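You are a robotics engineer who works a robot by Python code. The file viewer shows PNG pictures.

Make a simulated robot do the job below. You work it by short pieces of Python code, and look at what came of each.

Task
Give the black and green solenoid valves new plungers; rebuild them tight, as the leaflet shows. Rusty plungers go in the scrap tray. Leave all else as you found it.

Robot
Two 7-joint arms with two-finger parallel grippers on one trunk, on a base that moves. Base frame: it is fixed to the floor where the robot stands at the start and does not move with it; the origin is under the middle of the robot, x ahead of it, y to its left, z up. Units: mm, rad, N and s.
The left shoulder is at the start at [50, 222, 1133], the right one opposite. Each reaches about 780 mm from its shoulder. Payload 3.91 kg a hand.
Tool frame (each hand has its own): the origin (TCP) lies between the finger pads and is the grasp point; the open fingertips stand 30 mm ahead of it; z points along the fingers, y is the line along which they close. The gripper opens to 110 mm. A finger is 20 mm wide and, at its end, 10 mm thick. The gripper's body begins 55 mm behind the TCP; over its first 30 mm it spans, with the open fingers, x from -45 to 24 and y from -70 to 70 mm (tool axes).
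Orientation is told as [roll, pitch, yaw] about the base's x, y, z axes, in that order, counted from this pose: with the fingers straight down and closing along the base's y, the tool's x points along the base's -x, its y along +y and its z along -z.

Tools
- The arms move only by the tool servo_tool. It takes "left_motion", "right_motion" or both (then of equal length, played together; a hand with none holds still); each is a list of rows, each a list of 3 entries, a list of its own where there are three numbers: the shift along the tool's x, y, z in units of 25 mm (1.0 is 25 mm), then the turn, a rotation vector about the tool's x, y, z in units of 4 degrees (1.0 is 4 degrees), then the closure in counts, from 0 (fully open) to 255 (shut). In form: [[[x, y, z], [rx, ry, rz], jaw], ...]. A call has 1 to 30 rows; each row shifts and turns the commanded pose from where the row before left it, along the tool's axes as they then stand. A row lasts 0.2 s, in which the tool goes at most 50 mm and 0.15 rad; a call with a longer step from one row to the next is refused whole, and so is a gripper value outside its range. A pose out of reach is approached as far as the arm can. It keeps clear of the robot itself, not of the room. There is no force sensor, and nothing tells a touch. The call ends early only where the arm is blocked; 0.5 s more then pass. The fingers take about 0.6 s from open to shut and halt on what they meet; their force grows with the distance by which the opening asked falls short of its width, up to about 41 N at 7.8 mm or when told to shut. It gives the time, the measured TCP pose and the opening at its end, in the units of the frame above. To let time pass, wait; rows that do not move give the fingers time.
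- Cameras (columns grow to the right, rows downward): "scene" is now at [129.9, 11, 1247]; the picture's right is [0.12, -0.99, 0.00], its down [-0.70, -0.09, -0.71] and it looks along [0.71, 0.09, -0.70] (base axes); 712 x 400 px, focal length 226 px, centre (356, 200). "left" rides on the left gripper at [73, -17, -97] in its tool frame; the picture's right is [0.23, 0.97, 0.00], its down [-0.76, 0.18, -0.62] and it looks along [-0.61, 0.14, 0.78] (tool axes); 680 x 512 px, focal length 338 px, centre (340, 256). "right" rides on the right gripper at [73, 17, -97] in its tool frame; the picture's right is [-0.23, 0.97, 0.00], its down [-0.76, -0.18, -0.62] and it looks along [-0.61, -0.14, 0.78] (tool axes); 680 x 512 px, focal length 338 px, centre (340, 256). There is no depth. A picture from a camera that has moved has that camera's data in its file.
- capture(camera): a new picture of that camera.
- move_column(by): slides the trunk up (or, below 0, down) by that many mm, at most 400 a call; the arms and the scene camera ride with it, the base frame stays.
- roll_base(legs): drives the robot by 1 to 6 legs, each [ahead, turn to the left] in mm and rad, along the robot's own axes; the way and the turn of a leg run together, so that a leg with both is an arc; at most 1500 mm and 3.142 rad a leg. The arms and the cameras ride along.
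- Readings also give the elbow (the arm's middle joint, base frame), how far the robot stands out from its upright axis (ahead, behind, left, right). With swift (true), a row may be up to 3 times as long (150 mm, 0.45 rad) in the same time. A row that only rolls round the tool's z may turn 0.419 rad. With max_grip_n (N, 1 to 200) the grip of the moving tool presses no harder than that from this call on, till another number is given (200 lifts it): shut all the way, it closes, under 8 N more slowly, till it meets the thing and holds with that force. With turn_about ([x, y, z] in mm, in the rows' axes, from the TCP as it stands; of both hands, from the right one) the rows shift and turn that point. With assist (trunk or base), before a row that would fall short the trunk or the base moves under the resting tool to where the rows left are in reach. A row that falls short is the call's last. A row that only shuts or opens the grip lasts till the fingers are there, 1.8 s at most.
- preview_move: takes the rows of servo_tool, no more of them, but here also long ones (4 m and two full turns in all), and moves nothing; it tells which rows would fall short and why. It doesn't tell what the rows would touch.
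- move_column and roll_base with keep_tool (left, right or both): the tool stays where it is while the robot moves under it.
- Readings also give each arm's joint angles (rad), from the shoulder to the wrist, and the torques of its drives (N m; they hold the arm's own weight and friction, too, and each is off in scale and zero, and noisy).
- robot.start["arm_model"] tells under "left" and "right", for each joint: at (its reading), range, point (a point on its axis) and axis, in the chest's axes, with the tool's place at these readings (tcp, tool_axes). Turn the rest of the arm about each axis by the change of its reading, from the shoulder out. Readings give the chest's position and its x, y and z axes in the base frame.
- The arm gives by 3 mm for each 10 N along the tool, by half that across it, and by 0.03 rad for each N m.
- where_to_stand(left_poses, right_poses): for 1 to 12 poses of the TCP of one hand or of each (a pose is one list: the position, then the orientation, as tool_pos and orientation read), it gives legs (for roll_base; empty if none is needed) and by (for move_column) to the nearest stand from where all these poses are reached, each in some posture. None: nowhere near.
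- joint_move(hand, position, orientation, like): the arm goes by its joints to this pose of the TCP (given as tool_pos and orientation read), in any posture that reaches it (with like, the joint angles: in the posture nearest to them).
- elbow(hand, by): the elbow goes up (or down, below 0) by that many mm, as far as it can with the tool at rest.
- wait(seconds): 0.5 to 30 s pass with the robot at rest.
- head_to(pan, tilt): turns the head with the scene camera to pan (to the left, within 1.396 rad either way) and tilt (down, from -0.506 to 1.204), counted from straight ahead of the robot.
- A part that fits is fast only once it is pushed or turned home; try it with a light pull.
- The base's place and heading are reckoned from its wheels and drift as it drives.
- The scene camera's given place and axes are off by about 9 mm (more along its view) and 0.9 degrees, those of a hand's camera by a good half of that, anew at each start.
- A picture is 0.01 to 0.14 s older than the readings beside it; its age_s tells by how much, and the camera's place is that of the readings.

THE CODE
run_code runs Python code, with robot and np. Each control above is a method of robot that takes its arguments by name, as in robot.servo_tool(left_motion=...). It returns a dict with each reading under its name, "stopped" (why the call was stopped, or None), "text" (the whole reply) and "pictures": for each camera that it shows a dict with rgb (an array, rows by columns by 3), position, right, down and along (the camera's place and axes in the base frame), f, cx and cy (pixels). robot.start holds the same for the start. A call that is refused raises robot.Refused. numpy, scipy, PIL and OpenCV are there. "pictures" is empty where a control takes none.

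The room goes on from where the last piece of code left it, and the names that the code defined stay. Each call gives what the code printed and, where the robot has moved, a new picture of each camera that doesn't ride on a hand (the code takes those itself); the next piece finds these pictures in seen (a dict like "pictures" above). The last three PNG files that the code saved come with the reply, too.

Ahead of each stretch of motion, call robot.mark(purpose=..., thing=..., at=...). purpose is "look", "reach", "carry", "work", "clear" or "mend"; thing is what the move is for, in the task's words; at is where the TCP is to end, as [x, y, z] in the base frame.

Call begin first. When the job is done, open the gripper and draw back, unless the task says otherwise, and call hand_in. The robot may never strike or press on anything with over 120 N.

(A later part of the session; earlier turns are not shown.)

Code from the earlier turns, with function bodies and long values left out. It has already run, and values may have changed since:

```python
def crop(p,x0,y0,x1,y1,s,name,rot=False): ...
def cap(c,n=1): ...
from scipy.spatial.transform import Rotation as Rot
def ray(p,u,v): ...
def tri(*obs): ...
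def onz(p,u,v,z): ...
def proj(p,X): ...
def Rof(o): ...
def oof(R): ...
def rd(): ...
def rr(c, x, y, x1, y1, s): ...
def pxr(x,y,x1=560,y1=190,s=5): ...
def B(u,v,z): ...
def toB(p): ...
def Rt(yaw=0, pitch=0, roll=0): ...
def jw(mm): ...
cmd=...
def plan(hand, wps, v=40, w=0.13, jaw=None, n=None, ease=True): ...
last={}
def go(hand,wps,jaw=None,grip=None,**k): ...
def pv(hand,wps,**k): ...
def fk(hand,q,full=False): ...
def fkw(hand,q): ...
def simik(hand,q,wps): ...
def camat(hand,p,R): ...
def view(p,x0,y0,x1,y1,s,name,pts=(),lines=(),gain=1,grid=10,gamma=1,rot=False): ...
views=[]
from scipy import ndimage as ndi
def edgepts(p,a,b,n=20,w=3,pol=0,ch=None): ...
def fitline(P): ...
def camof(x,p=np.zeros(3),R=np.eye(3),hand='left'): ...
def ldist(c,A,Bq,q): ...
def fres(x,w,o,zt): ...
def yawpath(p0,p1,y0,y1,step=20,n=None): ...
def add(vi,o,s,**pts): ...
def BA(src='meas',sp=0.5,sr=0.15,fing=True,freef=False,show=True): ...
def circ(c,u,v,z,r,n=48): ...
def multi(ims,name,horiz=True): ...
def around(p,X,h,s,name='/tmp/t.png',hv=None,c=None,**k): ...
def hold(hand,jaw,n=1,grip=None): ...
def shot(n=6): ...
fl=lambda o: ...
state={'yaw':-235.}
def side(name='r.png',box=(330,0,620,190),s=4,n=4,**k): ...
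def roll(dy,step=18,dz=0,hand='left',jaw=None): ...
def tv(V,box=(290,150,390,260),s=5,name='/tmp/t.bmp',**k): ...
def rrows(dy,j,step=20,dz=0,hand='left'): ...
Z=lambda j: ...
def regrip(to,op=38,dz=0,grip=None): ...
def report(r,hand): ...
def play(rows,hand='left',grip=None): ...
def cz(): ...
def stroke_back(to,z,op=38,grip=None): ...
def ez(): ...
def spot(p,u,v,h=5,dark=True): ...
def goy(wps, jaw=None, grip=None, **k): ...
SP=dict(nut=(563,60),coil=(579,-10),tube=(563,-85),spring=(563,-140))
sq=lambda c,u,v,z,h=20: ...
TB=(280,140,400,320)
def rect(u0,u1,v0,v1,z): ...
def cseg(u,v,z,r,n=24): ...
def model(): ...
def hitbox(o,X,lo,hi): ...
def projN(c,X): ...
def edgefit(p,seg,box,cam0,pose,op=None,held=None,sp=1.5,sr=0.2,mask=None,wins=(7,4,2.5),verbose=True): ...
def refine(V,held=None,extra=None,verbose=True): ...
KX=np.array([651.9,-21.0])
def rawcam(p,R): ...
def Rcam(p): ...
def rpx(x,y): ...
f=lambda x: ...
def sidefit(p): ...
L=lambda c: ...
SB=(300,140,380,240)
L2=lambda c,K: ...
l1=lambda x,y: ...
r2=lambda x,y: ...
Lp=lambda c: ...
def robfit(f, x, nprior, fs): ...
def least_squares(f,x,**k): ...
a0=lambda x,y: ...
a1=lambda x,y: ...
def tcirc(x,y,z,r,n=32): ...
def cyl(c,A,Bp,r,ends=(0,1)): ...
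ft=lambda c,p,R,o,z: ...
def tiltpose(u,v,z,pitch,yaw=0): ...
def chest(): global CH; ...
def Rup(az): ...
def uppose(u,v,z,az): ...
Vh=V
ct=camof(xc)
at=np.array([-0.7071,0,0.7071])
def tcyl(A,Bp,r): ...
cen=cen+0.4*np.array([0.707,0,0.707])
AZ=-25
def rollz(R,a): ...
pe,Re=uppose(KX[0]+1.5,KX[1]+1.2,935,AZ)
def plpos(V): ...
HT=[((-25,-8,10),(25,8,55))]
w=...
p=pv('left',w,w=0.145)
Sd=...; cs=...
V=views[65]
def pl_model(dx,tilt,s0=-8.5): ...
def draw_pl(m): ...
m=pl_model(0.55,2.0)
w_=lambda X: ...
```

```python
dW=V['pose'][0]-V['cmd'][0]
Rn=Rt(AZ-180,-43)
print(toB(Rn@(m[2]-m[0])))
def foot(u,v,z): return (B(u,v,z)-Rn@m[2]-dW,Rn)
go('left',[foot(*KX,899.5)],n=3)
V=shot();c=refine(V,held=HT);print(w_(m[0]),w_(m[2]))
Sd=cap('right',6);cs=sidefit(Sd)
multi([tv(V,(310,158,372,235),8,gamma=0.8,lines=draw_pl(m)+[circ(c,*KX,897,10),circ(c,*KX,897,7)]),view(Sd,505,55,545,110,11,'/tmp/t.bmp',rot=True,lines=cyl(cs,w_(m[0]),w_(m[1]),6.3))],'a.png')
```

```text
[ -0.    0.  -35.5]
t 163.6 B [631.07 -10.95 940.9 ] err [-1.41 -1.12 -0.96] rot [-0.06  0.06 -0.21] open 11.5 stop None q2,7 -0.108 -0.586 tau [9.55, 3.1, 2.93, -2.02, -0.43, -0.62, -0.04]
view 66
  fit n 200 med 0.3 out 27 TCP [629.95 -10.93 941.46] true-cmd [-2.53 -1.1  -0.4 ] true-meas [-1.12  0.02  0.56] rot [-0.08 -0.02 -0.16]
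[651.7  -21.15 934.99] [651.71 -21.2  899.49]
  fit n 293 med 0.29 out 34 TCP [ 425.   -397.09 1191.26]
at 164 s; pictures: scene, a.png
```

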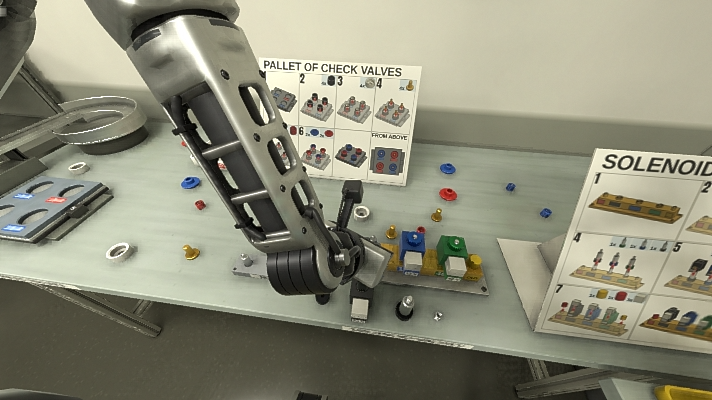

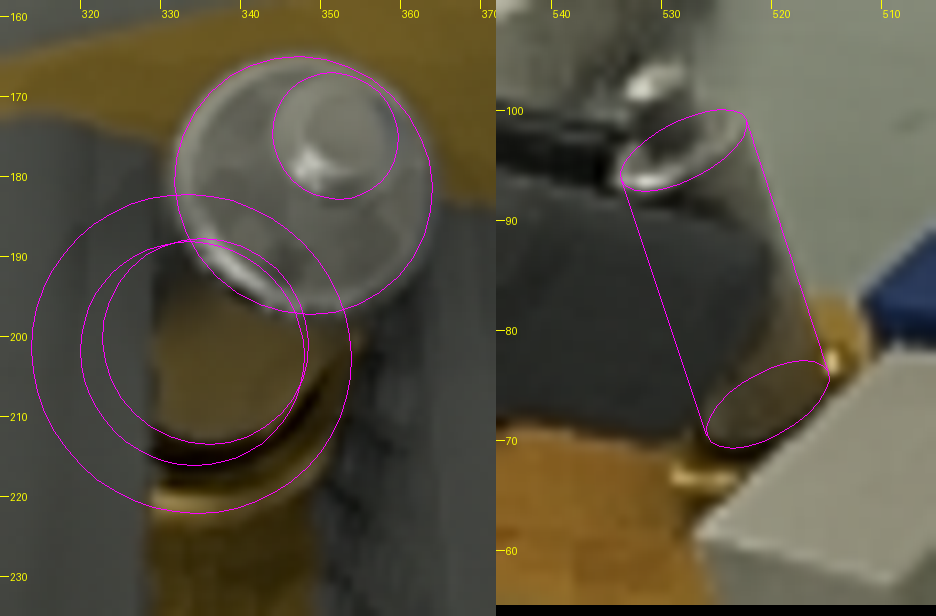

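```python
go('left',[foot(KX[0]+0.1,KX[1]+0.1,888.5)],n=4)
V=shot();c=refine(V,held=HT);print(w_(m[0]),w_(m[2]))
Sd=cap('right',6);cs=sidefit(Sd)
multi([tv(V,(310,158,372,235),7,gamma=0.8,lines=draw_pl(m)+[circ(c,*KX,897,10)]),view(Sd,505,55,545,110,10,'/tmp/t.bmp',rot=True,lines=cyl(cs,w_(m[0]),w_(m[1]),6.3))],'a.png')
```

```text
t 164.8 B [629.03 -11.09 931.5 ] err [-3.54 -1.36  0.64] rot [-0.03  0.04 -0.17] open 11.5 stop None q2,7 -0.073 -0.642 tau [10.67, 3.42, 3.48, -1.54, -0.51, -0.49, -0.02]
view 67
  fit n 177 med 0.29 out 16 TCP [630.1  -10.62 930.75] true-cmd [-2.47 -0.89 -0.12] true-meas [ 1.07  0.47 -0.75] rot [-0.08 -0.07 -0.15]
[651.86 -20.84 924.3 ] [651.9  -20.88 888.8 ]
  fit n 292 med 0.29 out 27 TCP [ 425.06 -396.51 1191.57]
at 165 s; pictures: scene, a.png
```

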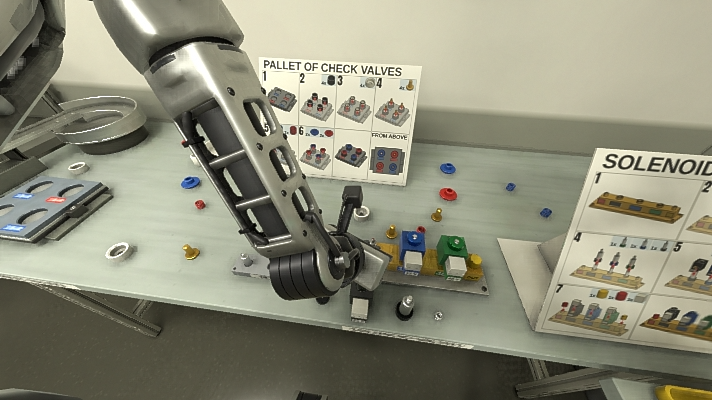

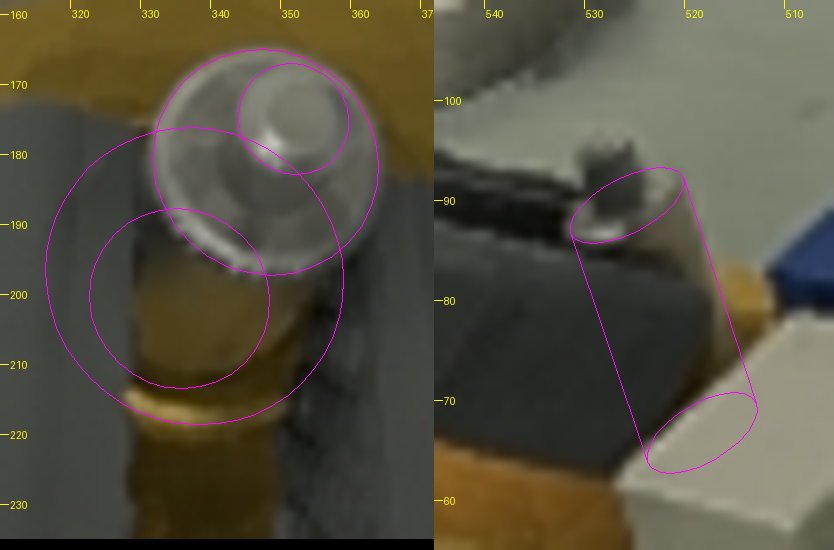

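```python
robot.mark(purpose="clear",thing="new plunger",at=(cmd['left']['p']+B(-20,10,45)).tolist())
hold('left',jw(26))
p0=cmd['left']['p']
w=[(p0+B(-14,6,30),Rn,15),(B(625,-20,990),Rt(-170,-22)),(B(600,-70,1000),Rt(-110,-5)),(B(575,-120,990),Rt(-50,0)),(B(560,-144.5,965),Rt(-8,0)),(B(560,-144.5,945),Rt(0,0),25)]
p=pv('left',w,w=0.148)
if 'every row' in p['text']:
    robot.mark(purpose="reach",thing="spring of the black valve",at=B(*SP['spring'],891.5).tolist())
    go('left',w,w=0.148);state['yaw']=0
    V=shot();c=V['cam']
    Sd=cap('right',6);cs=sidefit(Sd)
    multi([tv(V,(300,110,380,190),6,gamma=0.8,lines=[circ(c,557.5,-145.5,859.5,6),circ(c,557.5,-145.5,871.5,6)]),view(Sd,505,55,545,110,9,'/tmp/t.bmp',rot=True,lines=[circ(cs,*KX,922.7,6.3),circ(cs,*KX,930.7,2.9)])],'a.png')
```

```text
t 165.4 B [629.03 -11.09 931.6 ] err [-3.54 -1.36  0.74] rot [-0.06  0.06 -0.21] open 25.7 stop None q2,7 -0.073 -0.642 tau [10.25, 2.47, 3.48, -1.63, -0.42, -0.54, 0.0]
29 every row is in reach
t 171.7 B [ 557.21 -144.51  946.  ] err [-2.79 -0.01  1.  ] rot [ 0.    0.17 -0.29] open 25.7 stop None q2,7 -0.284 1.773 tau [10.81, 4.15, 5.77, -2.9, 0.01, 0.04, -0.07]
view 68
  fit n 221 med 0.36 out 47 TCP [ 424.4  -396.66 1190.85]
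at 172 s; pictures: scene, a.png
```

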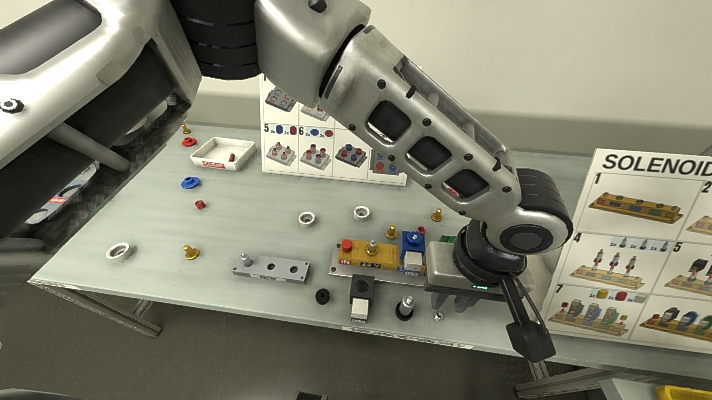

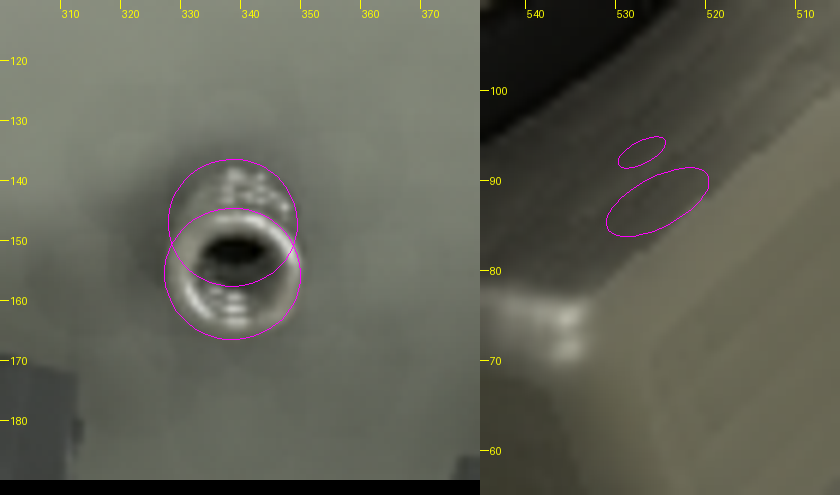

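```python
goy([(558.9,-145.2,900,0,20),(558.9,-145.2,892,0,4)],jaw=jw(23))
V=shot();i1=tv(V,SB,5,lines=[tcirc(0,0,32.2,6),tcirc(0,0,20.2,6)])
hold('left',255,grip=20);V=shot();i2=tv(V,SB,5,lines=[tcirc(0,0,32.2,6),tcirc(0,0,20.2,6)])
multi([i1,i2],'a.png')
```

```text
t 173.2 B [ 554.91 -145.93  892.2 ] err [-3.99 -0.73  0.2 ] rot [ 0.    0.17 -0.29] open 23.5 stop None q2,7 -0.276 1.85 tau [10.64, 1.8, 6.14, -2.19, -0.12, 0.03, 0.06]
view 69
t 174.2 B [ 554.9  -146.03  892.2 ] err [-4.   -0.83  0.2 ] rot [ 0.    0.17 -0.29] open 11.5 stop None q2,7 -0.278 1.85 tau [10.81, 2.17, 6.33, -1.97, -0.07, 0.02, 0.0]
view 70
at 174 s; pictures: scene, a.png
```

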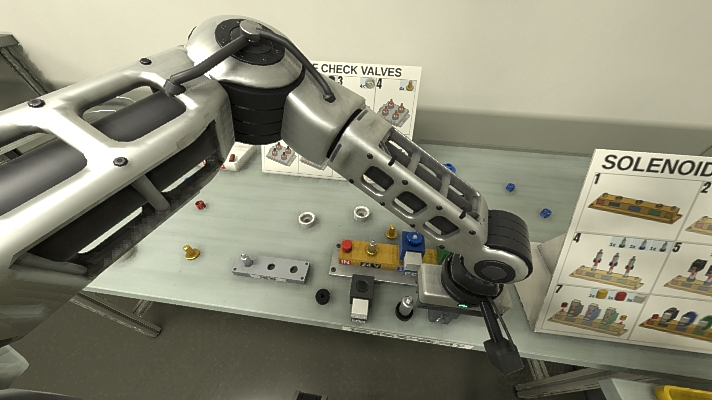

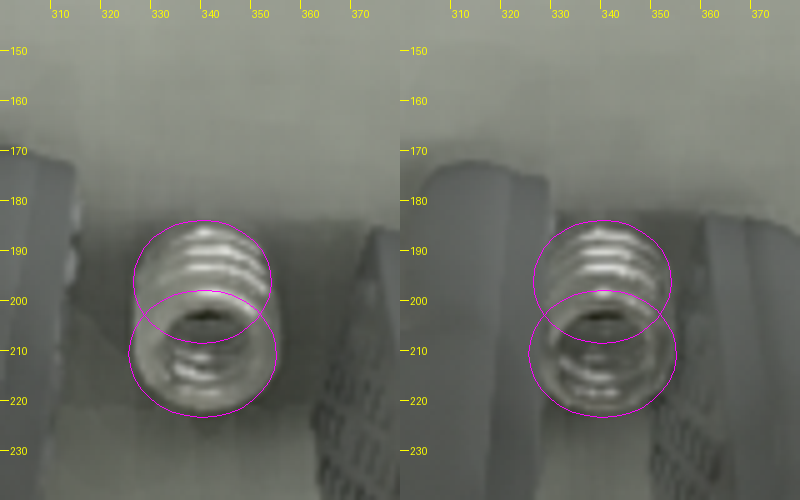

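```python
robot.mark(purpose="carry",thing="spring of the black valve",at=B(*KX,955.5).tolist())
goy([(558.9,-145.2,962,0,25),(580,-115,992,0,35),(KX[0]+2.2,KX[1]+0.7,990,0,35),(KX[0]+2.2,KX[1]+0.7,968,0,10)])
HS=[((-7,-7,15),(7,7,35))]
V=shot();c=refine(V,held=HS);Sd=cap('right',6);cs=sidefit(Sd)
LP=lambda c,K:[circ(c,*K,922.7,6.3),circ(c,*K,930.7,2.5),circ(c,*K,897,10)]
multi([tv(V,(305,135,375,235),7,gamma=0.8,lines=LP(c,KX)+[tcirc(0,0,32.2,6),tcirc(0,0,20.2,6)]),view(Sd,505,60,550,120,10,'/tmp/t.bmp',rot=True,lines=LP(cs,KX))],'a.png')
```

```text
t 176.8 B [652.61 -21.38 969.2 ] err [-1.49 -1.08  1.2 ] rot [ 0.    0.23 -0.29] open 11.5 stop None q2,7 0.216 1.501 tau [12.59, 2.12, 6.26, -2.0, -0.12, 0.07, 0.02]
view 71
  fit n 232 med 0.3 out 24 TCP [651.85 -21.26 967.48] true-cmd [-2.25 -0.96 -0.52] true-meas [-0.76  0.12 -1.72] rot [ 0.02  0.16 -0.31]
  fit n 305 med 0.28 out 42 TCP [ 425.22 -396.34 1191.98]
at 177 s; pictures: scene, a.png
```

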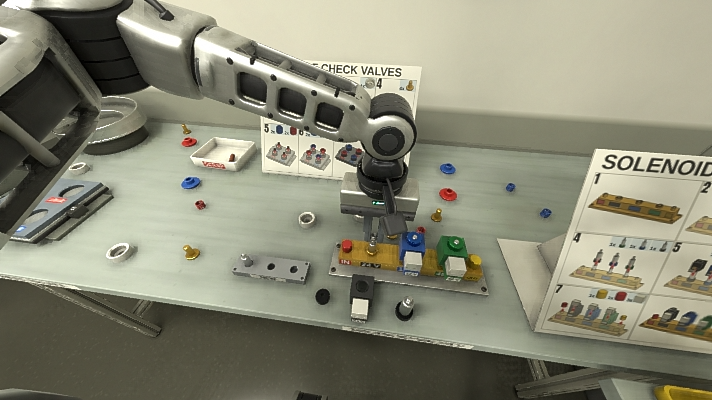

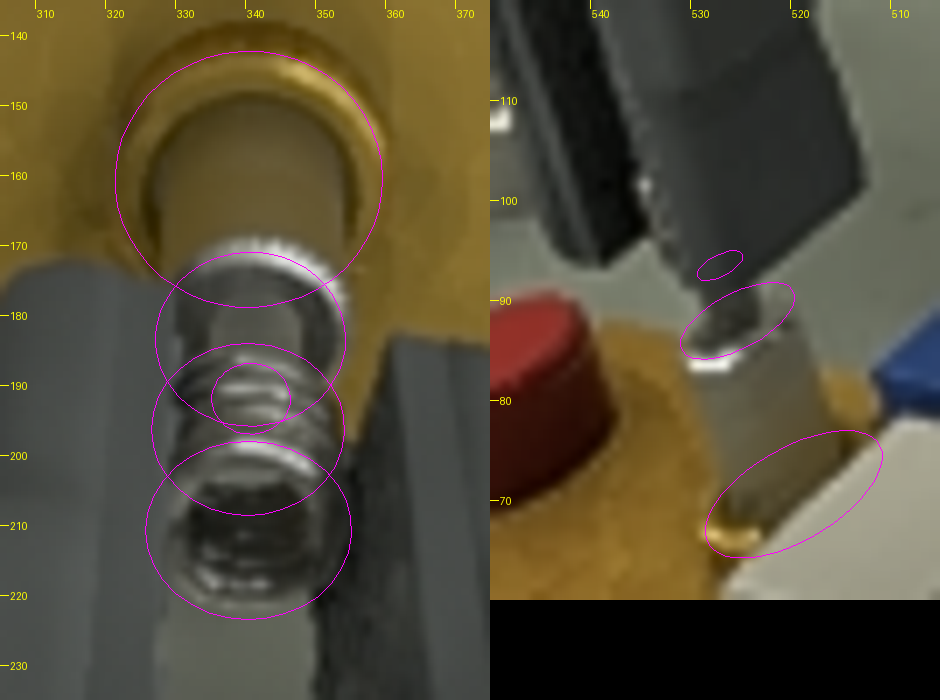

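```python
goy([(KX[0]+2.2,KX[1]+0.9,954.6,0,4)])
V=shot();c=refine(V,held=HS);i1=tv(V,(305,145,375,235),6,gamma=0.8,lines=[tcirc(0,0,32.2,6),tcirc(0,0,20.2,6)])
ok=abs(V['d'][2]+0.5)<1.0
if ok:
    hold('left',jw(24));V=shot();i2=tv(V,(305,145,375,235),6,gamma=0.8)
    multi([i1,i2,tv(views[41],(305,145,375,235),6,gamma=0.8)],'a.png')
else: i1.save('a.png')
```

```text
t 178.0 B [651.99 -21.5  955.6 ] err [-2.11 -1.4   1.  ] rot [ 0.    0.17 -0.29] open 11.5 stop None q2,7 0.209 1.51 tau [11.18, 1.46, 5.26, -2.36, -0.26, 0.14, -0.04]
view 72
  fit n 222 med 0.36 out 31 TCP [651.85 -21.38 955.49] true-cmd [-2.25 -1.28  0.89] true-meas [-0.14  0.13 -0.11] rot [ 0.07  0.16 -0.27]
at 178 s; pictures: scene, a.png
```

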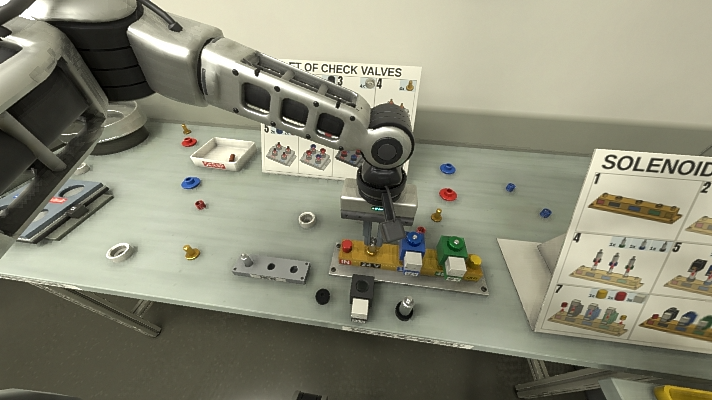

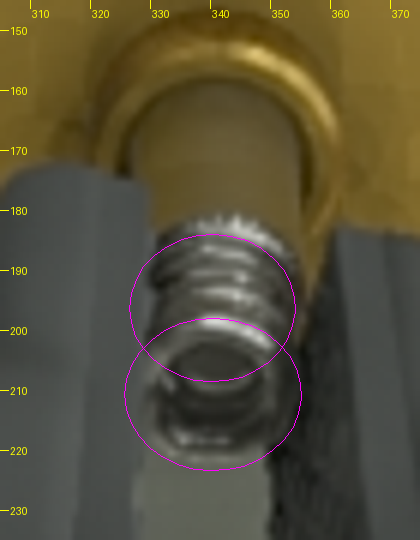

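```python
robot.mark(purpose="clear",thing="spring of the black valve",at=B(*KX,990).tolist())
hold('left',jw(26));V=shot();c=refine(V);i2=tv(V,(305,145,375,235),5,gamma=0.8,lines=[circ(c,*KX,935,6)])
i3=tv(views[41],(305,145,375,235),5,gamma=0.8,lines=[circ(views[41]['cam'],*KX,935,6)])
robot.mark(purpose="reach",thing="black core tube",at=B(*SP['tube'],892).tolist())
goy([(KX[0]+2.2,KX[1]+0.9,985,0,15),(585,-70,990,0,35),(559.5,-87,965,0,30)],jaw=jw(43))
V=shot();c=V['cam'];T0=(557,-87.5)
i4=tv(V,(290,90,390,220),4,gamma=0.8,lines=[circ(c,*T0,859.5,15),circ(c,*T0,872.5,15),circ(c,*T0,924,3)])
multi([i2,i3,i4],'a.png')
```

```text
t 178.6 B [652.39 -21.55 954.5 ] err [-1.71 -1.45 -0.1 ] rot [ 0.12  0.17 -0.29] open 25.4 stop None q2,7 0.209 1.511 tau [13.0, 1.56, 6.5, -2.02, -0.09, 0.02, -0.01]
view 73
  fit n 202 med 0.3 out 31 TCP [651.87 -21.32 953.27] true-cmd [-2.23 -1.22 -1.33] true-meas [-0.51  0.24 -1.23] rot [ 0.1   0.16 -0.28]
t 181.2 B [559.15 -84.77 964.3 ] err [-0.35  2.23 -0.7 ] rot [ 0.    0.17 -0.29] open 43.4 stop None q2,7 -0.03 1.85 tau [10.75, 2.08, 6.21, -2.34, -0.04, -0.05, 0.03]
view 74
at 181 s; pictures: scene, a.png
```

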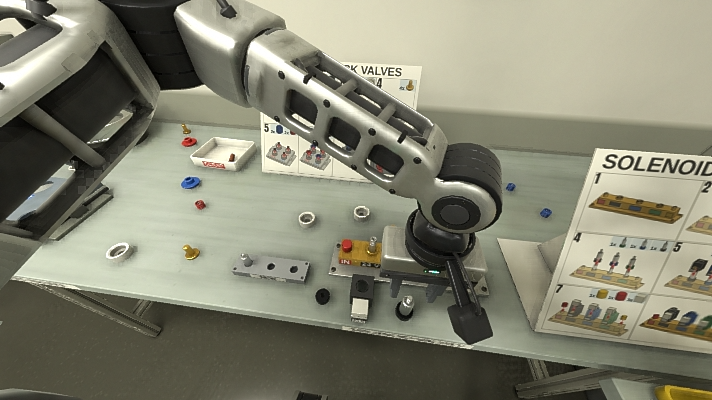

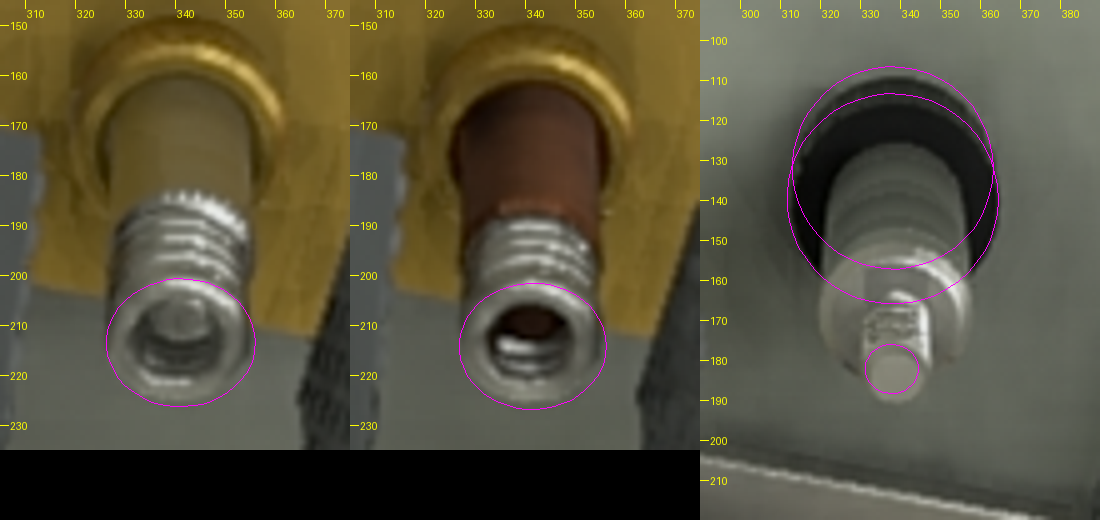

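```python
goy([(558.8,-88.2,902,0,22),(558.8,-88.2,892,0,4)])
TL=[tcirc(0,0,32.3,14.7),tcirc(0,0,19.5,14.7),tcirc(0,0,-32.3,3.2)]
V=shot();i1=tv(V,TB,3,lines=TL)
hold('left',255,grip=200);V=shot();i2=tv(V,TB,3,lines=TL)
multi([i1,i2,tv(views[28],TB,3,lines=TL)],'a.png')
```

```text
t 182.9 B [556.81 -88.9  892.4 ] err [-1.99 -0.7   0.4 ] rot [ 0.    0.17 -0.23] open 43.4 stop None q2,7 -0.101 1.901 tau [10.66, 1.58, 5.88, -1.25, -0.15, 0.09, 0.02]
view 75
t 183.7 B [556.52 -88.77 892.  ] err [-2.28 -0.57 -0.  ] rot [ 0.12  0.17 -0.29] open 28.3 stop None q2,7 -0.101 1.902 tau [11.01, 1.85, 6.39, -1.64, -0.09, 0.02, -0.02]
view 76
at 184 s; pictures: scene, a.png
```

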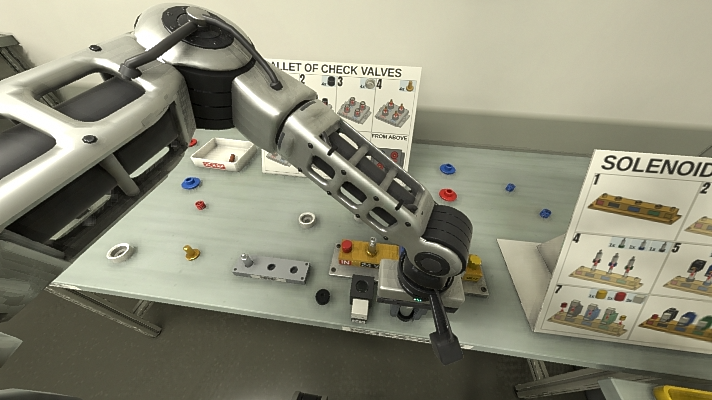

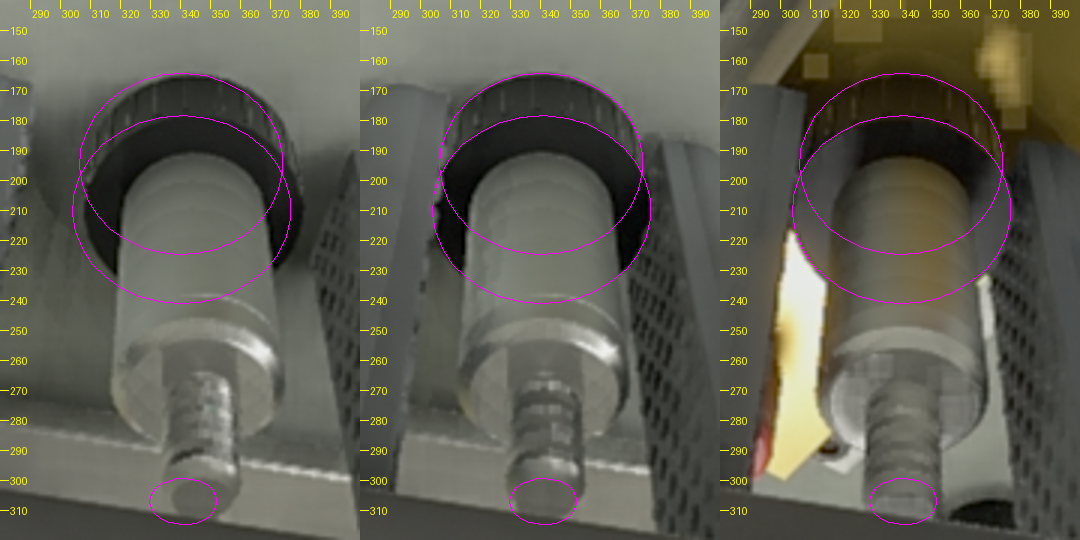

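```python
robot.mark(purpose="carry",thing="black core tube",at=B(*KX,930).tolist())
goy([(558.8,-88.2,960,0,25),(575,-75,992,10,35),(KX[0]+2,KX[1]+1,990,60,35),(KX[0]+2,KX[1]+1,972,70,10)])
HU=[((-17,-17,-35),(17,17,35))]
V=shot();c=refine(V,held=HU)
tv(V,(295,120,385,230),5,'a.png',gamma=0.8,lines=[circ(c,*KX,897,10),circ(c,*KX,922,6.3),circ(c,*KX,935,6)]+TL[:1])
```

```text
t 186.7 B [652.07 -19.3  973.2 ] err [-1.83  0.7   1.2 ] rot [ 0.09  0.09 -0.21] open 28.3 stop None q2,7 0.18 2.69 tau [13.4, 1.9, 5.8, -2.64, -0.17, 0.06, 0.01]
view 77
  fit n 90 med 0.3 out 1 TCP [652.57 -20.64 971.82] true-cmd [-1.33 -0.64 -0.18] true-meas [ 0.5  -1.35 -1.38] rot [ 0.04 -0.06 -0.18]
at 187 s; pictures: scene, a.png
```

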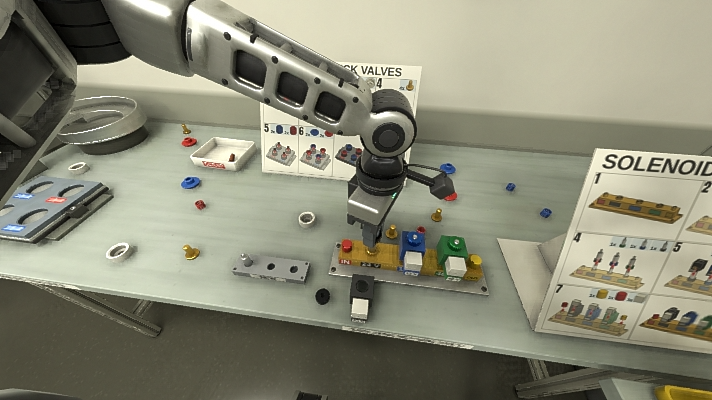

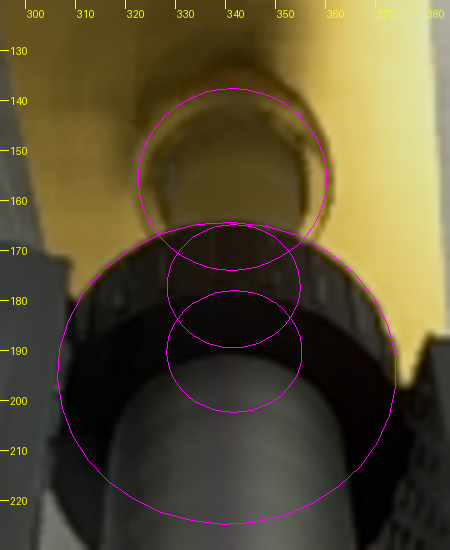

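```python
KC=np.array([KX[0]+1.35,KX[1]+0.7])
goy([(*KC,950,70,5)]);V=shot();c=refine(V,held=HU);ims=[tv(V,TB,3,lines=TL)]
if V['d'][2]<1.0:
    goy([(*KC,931,70,5)]);V=shot();c=refine(V,held=HU);ims.append(tv(V,TB,3,lines=TL))
    if V['d'][2]<1.0:
        goy([(*KC,926.5,70,2.5)]);V=shot();c=refine(V,held=HU);ims.append(tv(V,TB,3,lines=TL))
multi(ims,'a.png')
```

```text
t 188.1 B [653.15 -21.85 950.9 ] err [-0.1  -1.55  0.9 ] rot [ 0.2   0.05 -0.21] open 28.3 stop None q2,7 0.164 2.709 tau [12.51, 1.6, 5.87, -2.77, -0.22, 0.12, 0.06]
view 78
  fit n 83 med 0.31 out 0 TCP [651.95 -21.48 950.73] true-cmd [-1.3  -1.18  0.73] true-meas [-1.2   0.37 -0.17] rot [ 0.09 -0.08 -0.14]
t 189.6 B [651.42 -21.23 930.4 ] err [-1.83 -0.93 -0.6 ] rot [ 0.13  0.2  -0.27] open 28.3 stop None q2,7 0.152 2.723 tau [12.98, 2.48, 6.43, -2.63, -0.11, 0.09, -0.06]
view 79
  fit n 75 med 0.3 out 3 TCP [651.69 -21.5  930.38] true-cmd [-1.56 -1.2  -0.62] true-meas [ 0.27 -0.28 -0.02] rot [ 0.07 -0.03 -0.18]
t 190.4 B [651.32 -21.22 930.4 ] err [-1.93 -0.92  3.9 ] rot [ 0.09  0.09 -0.27] open 28.3 stop None q2,7 0.152 2.723 tau [9.28, 0.79, 4.11, -2.25, -0.43, 0.42, 0.01]
view 80
  fit n 76 med 0.29 out 3 TCP [651.67 -21.47 930.25] true-cmd [-1.58 -1.17  3.75] true-meas [ 0.35 -0.26 -0.15] rot [ 0.02 -0.06 -0.16]
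at 190 s; pictures: scene, a.png
```

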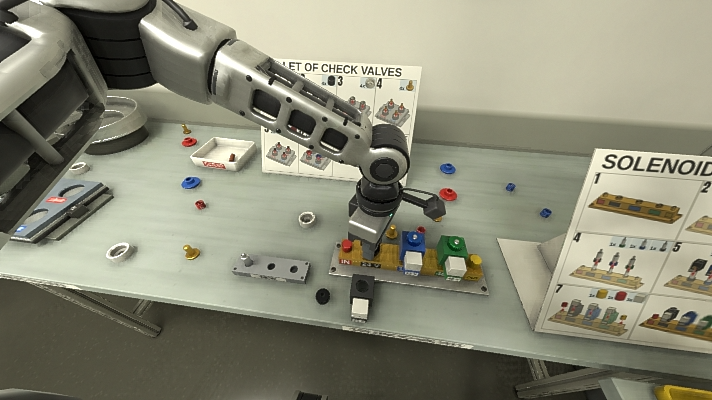

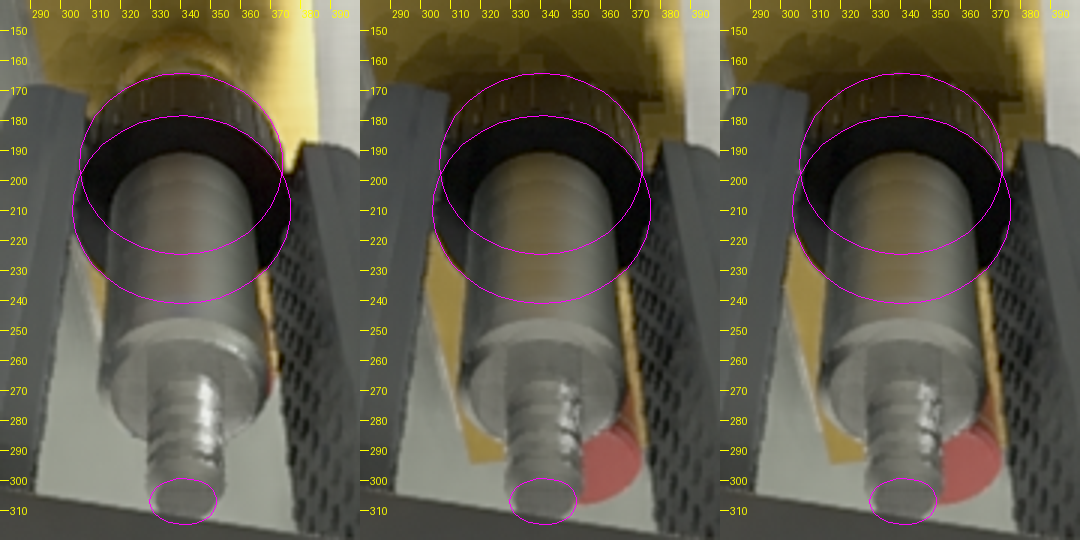

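```python
robot.mark(purpose="work",thing="black core tube",at=B(*KX,925).tolist())
play(rrows(-125,255,dz=0.5));V=shot();c=refine(V,held=HU);ims=[tv(V,TB,3,lines=TL)]
play(rrows(-190,255,dz=-0.5));V=shot();c=refine(V,held=HU);ims.append(tv(V,TB,3,lines=TL))
multi(ims,'a.png')
```

```text
yaw -55 t 192.4 B [651.21 -21.3  929.9 ] err [-2.04 -1.    2.9 ] rot [ 0.15 -0.11 -0.29] open 28.3 stop None q2,7 0.195 0.571 tau [10.68, 1.19, 5.03, -2.35, -0.35, 0.15, -0.06]
view 81
  fit n 117 med 0.55 out 17 TCP [652.18 -20.29 928.64] true-cmd [-1.07  0.01  1.64] true-meas [ 0.98  1.01 -1.26] rot [-0.05 -0.06 -0.24]
yaw -245 t 194.9 B [652.45 -20.25 928.8 ] err [-0.8   0.05  2.3 ] rot [-0.13  0.   -0.35] open 28.3 stop None q2,7 0.227 -2.742 tau [10.73, 0.35, 5.57, -1.09, 0.01, 0.15, -0.05]
view 82
  fit n 91 med 0.25 out 6 TCP [652.31 -21.27 929.05] true-cmd [-0.94 -0.97  2.55] true-meas [-0.15 -1.02  0.25] rot [-0.1  -0.05 -0.21]
at 195 s; pictures: scene, a.png
```

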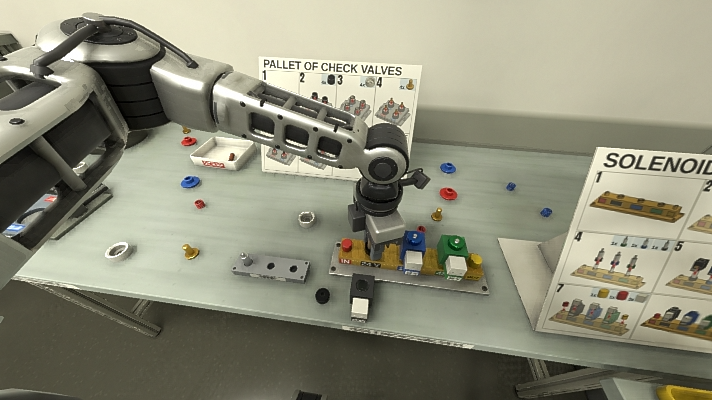

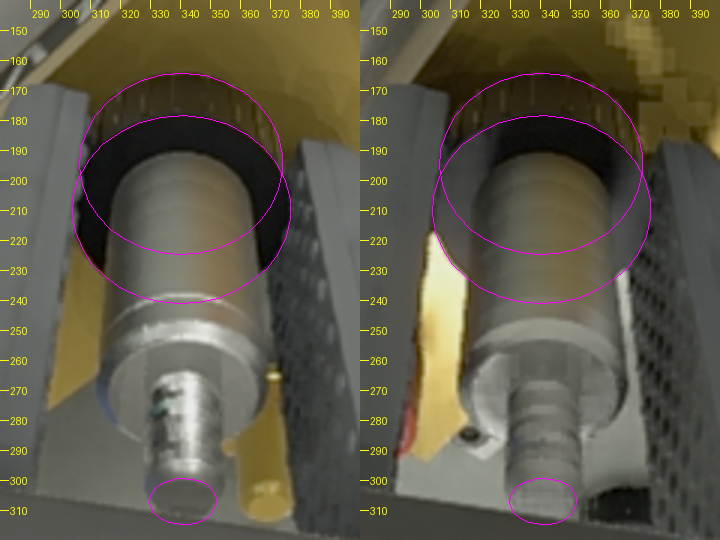

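```python
tot=315;ims=[]
for zg in (929.3,928.0):
    robot.mark(purpose="work",thing="black core tube",at=B(*KX,zg-1.3).tolist())
    stroke_back(70,zg,op=41);V=shot();c=refine(V,held=HU);ims.append(tv(V,TB,2,lines=TL))
    play(rrows(-315,255,dz=-1.8));tot+=315;V=shot();c=refine(V,held=HU);ims.append(tv(V,TB,2,lines=TL))
    if abs(last['r']['left_joint torques'][6])>0.2: break
print(tot);multi(ims,'a.png')
```

```text
yaw 70 t 199.3 B [652.4  -20.65 929.  ] err [-0.85 -0.35 -0.3 ] rot [ 0.02  0.23 -0.04] open 29.1 stop None q2,7 0.141 2.726 tau [12.51, 2.39, 6.02, -1.95, -0.11, -0.02, -0.04]
view 83
  fit n 74 med 0.36 out 2 TCP [651.69 -21.81 929.18] true-cmd [-1.56 -1.51 -0.12] true-meas [-0.71 -1.16  0.18] rot [0.   0.02 0.05]
yaw -245 t 203.1 B [651.07 -20.78 928.2 ] err [-2.18 -0.48  0.7 ] rot [ 0.    0.13 -0.24] open 29.1 stop None q2,7 0.23 -2.74 tau [11.91, 1.64, 6.12, -1.2, -0.19, 0.02, -0.05]
view 84
  fit n 95 med 0.26 out 10 TCP [652.56 -21.52 928.02] true-cmd [-0.69 -1.22  0.52] true-meas [ 1.49 -0.74 -0.18] rot [-0.01 -0.   -0.11]
yaw 70 t 207.8 B [650.85 -20.95 928.6 ] err [-2.4  -0.65  0.6 ] rot [0.09 0.09 0.07] open 28.4 stop None q2,7 0.141 2.728 tau [12.6, 2.56, 5.77, -2.5, -0.2, 0.05, -0.05]
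view 85
  fit n 74 med 0.43 out 5 TCP [651.59 -21.97 928.34] true-cmd [-1.66 -1.67  0.34] true-meas [ 0.74 -1.02 -0.26] rot [ 0.03 -0.1   0.07]
yaw -245 t 211.6 B [651.26 -20.9  926.8 ] err [-1.99 -0.6   0.6 ] rot [-0.05 -0.02 -0.41] open 28.4 stop None q2,7 0.225 -2.74 tau [12.13, 1.25, 6.11, -1.66, -0.06, 0.0, -0.07]
view 86
  fit n 90 med 0.29 out 11 TCP [652.45 -21.7  927.05] true-cmd [-0.8  -1.4   0.85] true-meas [ 1.19 -0.79  0.25] rot [-0.03 -0.08 -0.28]
945
at 212 s; pictures: scene, a.png
```

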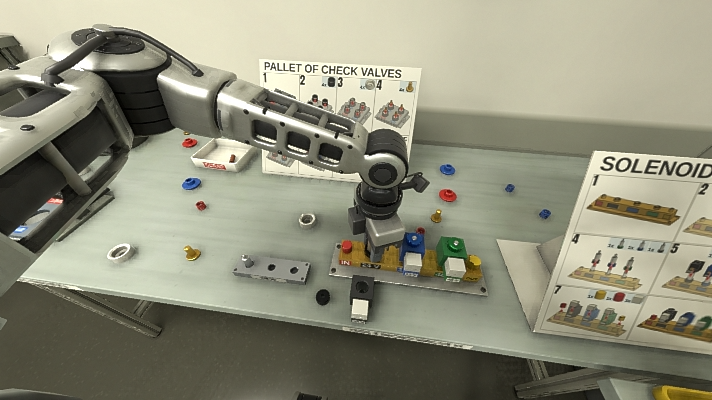

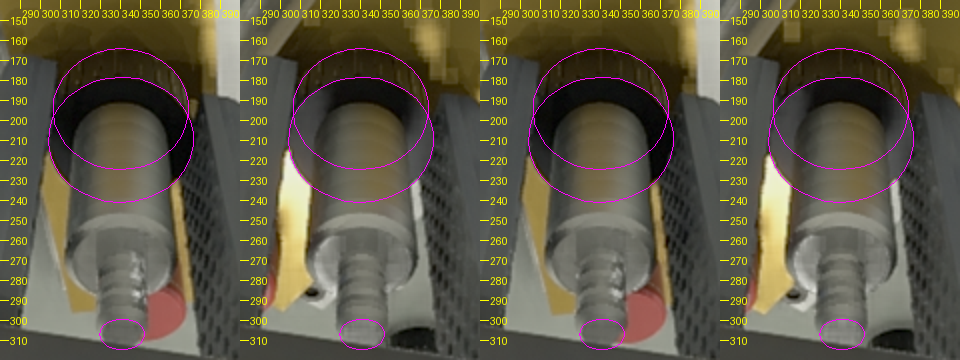

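```python
def tubez(V,K,ref=None):
    # row of the edge where the steel tube meets the collar top, along the centre column -> height of the collar top
    c=V['cam'];g=V['rgb'].mean(2)[:,336:345].mean(1);d=ndi.gaussian_filter1d(ndi.zoom(g,10,order=1,grid_mode=True,mode='nearest'),6,order=1)
    k=1840+np.argmax(d[1840:1990]);row=(k+0.5)/10
    dirc=toB(c['position'])[:2]-K;dirc/=np.linalg.norm(dirc);zs=np.linspace(895,925,301)
    rows=np.array([proj(c,B(*(K+9.5*dirc),z))[1] for z in zs]);return row,round(float(np.interp(row,rows,zs)),2)
for i in (28,31,33,35): refine(views[i],held=HU,verbose=False)
for i in (28,31,33,35,82,84,86): print(i,tubez(views[i],KX),toB(views[i]['pose'][0]))
Sd=cap('right',6);cs=sidefit(Sd)
view(Sd,500,55,560,135,8,'a.png',rot=True,lines=[circ(cs,*KX,957.2,3.2),circ(cs,*KX,942,9.5)])
```

```text
28 (np.float64(192.75), 905.66) [652.22 -21.01 924.05]
31 (np.float64(192.25), 906.81) [652.14 -21.26 925.91]
33 (np.float64(193.15), 907.97) [652.25 -21.2  926.38]
35 (np.float64(191.85), 909.96) [651.99 -20.59 928.24]
82 (np.float64(191.05), 908.73) [652.31 -21.27 929.05]
84 (np.float64(191.85), 907.73) [652.56 -21.52 928.02]
86 (np.float64(191.55), 906.35) [652.45 -21.7  927.05]
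  fit n 302 med 0.29 out 44 TCP [ 425.34 -396.23 1191.77]
at 212 s; pictures: a.png
```

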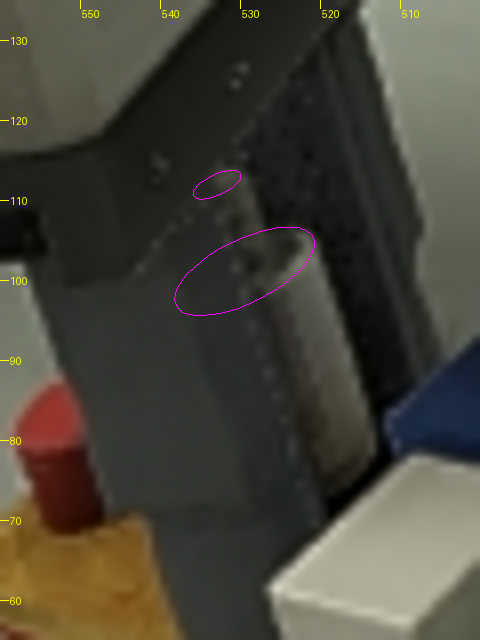

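```python
robot.mark(purpose="work",thing="black core tube",at=B(*KX,925).tolist())
stroke_back(70,926.2,op=41)
def t7(): return last['r']['left_joint torques'][6]
def lag(): return float(np.degrees(Rot.from_matrix(Rof(last['r']['left_orientation'])@cmd['left']['R'].T).as_rotvec())[2])
def quiet(rows):
    import io,contextlib
    with contextlib.redirect_stdout(io.StringIO()): r=play(rows)
    print(f"yaw {state['yaw']:.0f} tau7 {t7():.2f} lag {lag():.2f} ez {ez():.1f} open {r['left_opening']} {r['stopped']}");return r
def tighten(lim=-245,step=45,dzs=-0.22):
    while state['yaw']-step>=lim-0.1:
        quiet(rrows(-step,255,step=15,dz=dzs))
        if abs(t7())>0.25: return True
    return False
print(tighten());V=shot();c=refine(V,held=HU);print(tubez(V,KX))
```

```text
yaw 70 t 216.4 B [651.36 -20.92 927.3 ] err [-1.89 -0.62  1.1 ] rot [ 0.13  0.01 -0.16] open 29.2 stop None q2,7 0.145 2.735 tau [12.29, 1.84, 5.87, -2.06, -0.01, -0.03, -0.04]
yaw 25 tau7 -0.04 lag 0.04 ez 1.1 open 29.2 None
yaw -20 tau7 -0.05 lag -0.17 ez 1.1 open 29.2 None
yaw -65 tau7 -0.36 lag 0.60 ez 0.8 open 29.2 None
True
view 87
  fit n 117 med 0.31 out 18 TCP [651.89 -19.77 925.09] true-cmd [-1.36  0.53 -0.45] true-meas [-0.01  0.81 -1.21] rot [-0.09  0.02  0.52]
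(np.float64(191.85), 904.55)
at 220 s; pictures: scene
```

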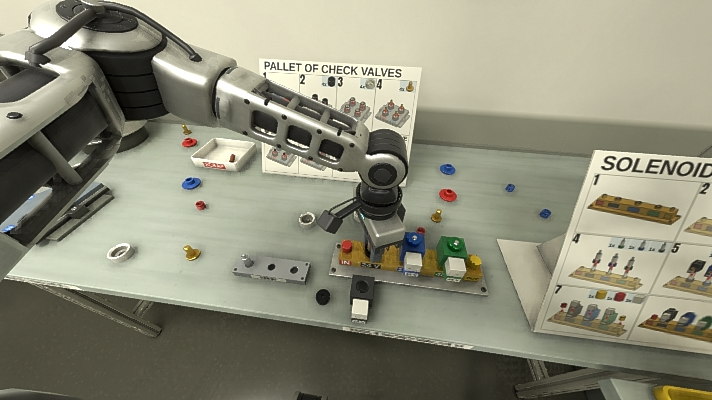

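```python
KB=(300,160,385,200)
ims=[tv(views[-1],KB,8,gamma=0.5)]
for k in range(3):
    quiet([[[0,0,0],[0,0,6/4],255]]);ims.append(tv(shot(),KB,8,gamma=0.5))
    if abs(t7())>0.9: break
multi(ims,'a.png',horiz=False)
```

```text
yaw -71 tau7 -0.33 lag 0.41 ez 0.8 open 29.2 None
view 88
yaw -77 tau7 -0.13 lag -0.01 ez 0.8 open 29.0 None
view 89
yaw -83 tau7 -0.49 lag 0.90 ez 0.7 open 28.4 None
view 90
at 221 s; pictures: scene, a.png
```

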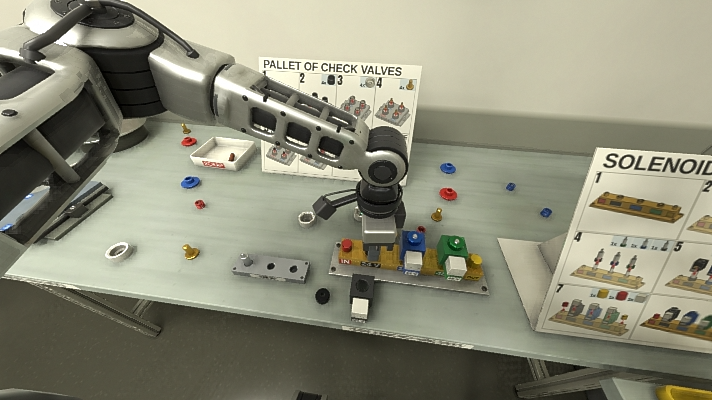

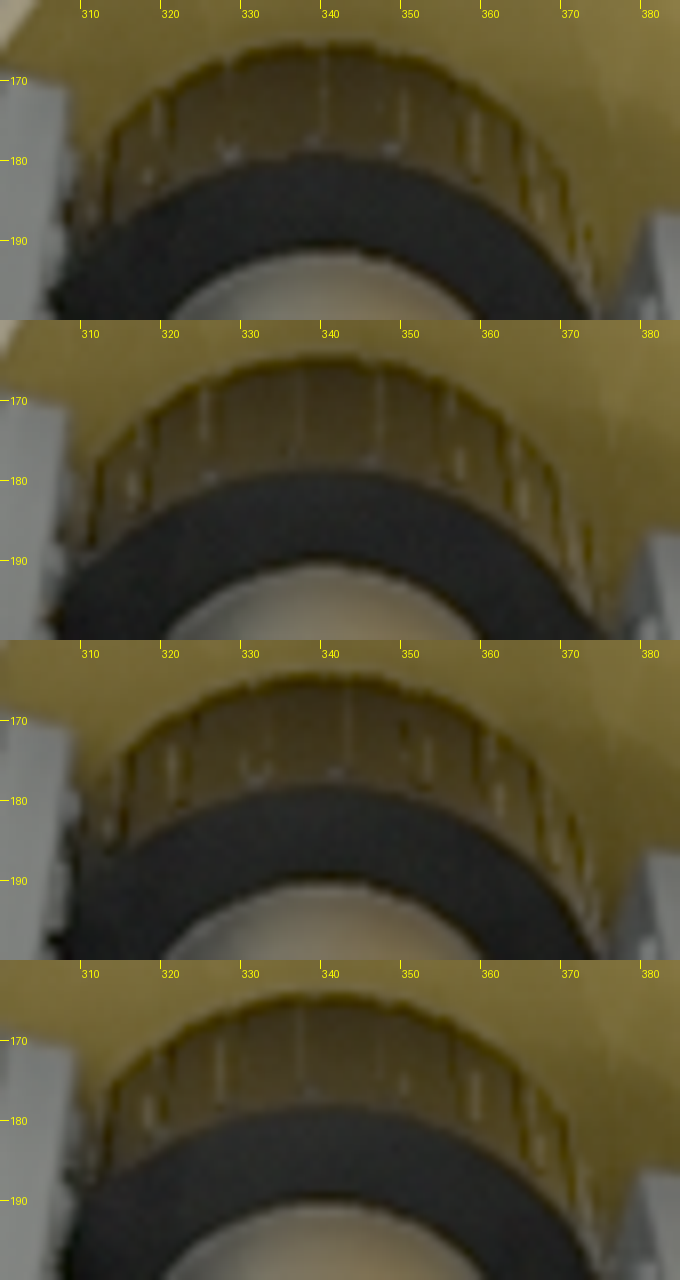

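```python
quiet([[[0,0,-4/25],[0,0,-1/4],255]])
robot.mark(purpose="clear",thing="black core tube",at=B(*KC,1000).tolist())
play([[[0,0,2/25],[0,0,0],jw(42)]]+Z(jw(42)))
robot.mark(purpose="reach",thing="black coil",at=B(578,-10,905).tolist())
goy([(*KC,996,-55,25),(600,-12,998,-15,35),(579.5,-9.5,955,0,30)],jaw=jw(42))
V=shot();c=V['cam'];C0=(576.8,-10)
tv(V,(260,60,420,230),4,'a.png',lines=[sq(c,*C0,896.8),circ(c,*C0,896.8,11)])
```

```text
yaw -82 tau7 -0.09 lag -0.22 ez -3.3 open 28.5 None
yaw -82 t 222.5 B [651.88 -20.78 929.5 ] err [-1.37 -0.48  1.96] rot [-0.11 -0.02 -0.22] open 42.6 stop None q2,7 0.206 0.099 tau [12.72, 1.85, 6.04, -2.06, 0.0, -0.06, -0.08]
t 225.1 B [576.61  -8.68 956.  ] err [-2.89  0.82  1.  ] rot [-0.06  0.   -0.23] open 42.6 stop None q2,7 0.195 1.756 tau [11.02, 2.29, 5.6, -2.16, -0.01, -0.05, -0.02]
view 91
at 225 s; pictures: scene, a.png
```

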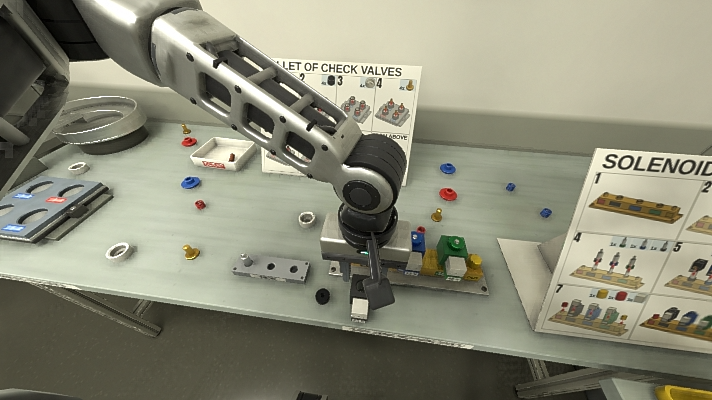

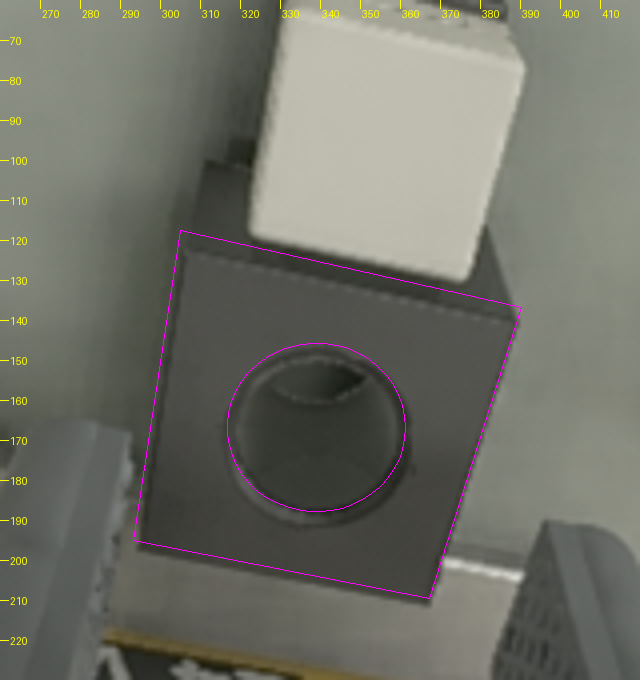

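```python
goy([(579.7,-10.2,940,0,6),(579.7,-10.2,905,0,15)],jaw=jw(55))
hold('left',255,grip=35)
def tsq(x,y,z,h=20): return [proj(ct,np.array([x+a*h,y+b*h,z])) for a,b in [(1,1),(1,-1),(-1,-1),(-1,1),(1,1)]]
V=shot();CB=(265,120,425,290);i1=tv(V,CB,3,lines=[tsq(0,0,8),tcirc(0,0,8,11)])
i0=tv(views[23],CB,3,lines=[tsq(0,0,8),tcirc(0,0,8,11)])
robot.mark(purpose="carry",thing="black coil",at=B(*KX,951).tolist())
goy([(579.7,-10.2,1000,0,30),(600,-13,1018,0,30),(KX[0]+2.0,KX[1]+0.9,1018,0,25),(KX[0]+2.0,KX[1]+0.9,1007,0,6)])
HC=[((-22,-22,5),(50,22,47))]
V=shot();c=refine(V,held=HC);i2=tv(V,CB,3,lines=[tsq(0,0,8),tcirc(0,0,8,11),circ(c,*KX,957.2,3.2)])
Sd=cap('right',6);cs=sidefit(Sd)
multi([i0,i1,i2,view(Sd,490,60,590,180,4,'/tmp/t.bmp',rot=True,lines=[circ(cs,*KX,957.2,3.2),circ(cs,*KX,942,9.5)])],'a.png')
```

```text
t 226.7 B [579.05 -10.1  905.5 ] err [-0.65  0.1   0.5 ] rot [-0.06  0.11 -0.23] open 55.8 stop None q2,7 0.145 1.813 tau [11.22, 2.09, 5.42, -1.77, -0.12, 0.06, -0.01]
t 227.4 B [579.16 -10.01 905.4 ] err [-0.54  0.19  0.4 ] rot [-0.06  0.11 -0.23] open 39.4 stop None q2,7 0.147 1.813 tau [11.33, 1.36, 5.37, -1.9, -0.07, -0.06, 0.0]
view 92
t 229.9 B [ 653.04  -21.94 1008.1 ] err [-0.86 -1.84  1.1 ] rot [-0.06  0.   -0.23] open 39.3 stop None q2,7 0.215 1.459 tau [12.54, 2.5, 6.25, -3.36, -0.14, 0.0, -0.05]
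view 93
  fit n 276 med 0.17 out 20 TCP [ 651.76  -21.04 1006.92] true-cmd [-2.14 -0.94 -0.08] true-meas [-1.28  0.9  -1.18] rot [-0.05 -0.07 -0.3 ]
  fit n 316 med 0.26 out 27 TCP [ 425.32 -395.98 1191.75]
at 230 s; pictures: scene, a.png
```

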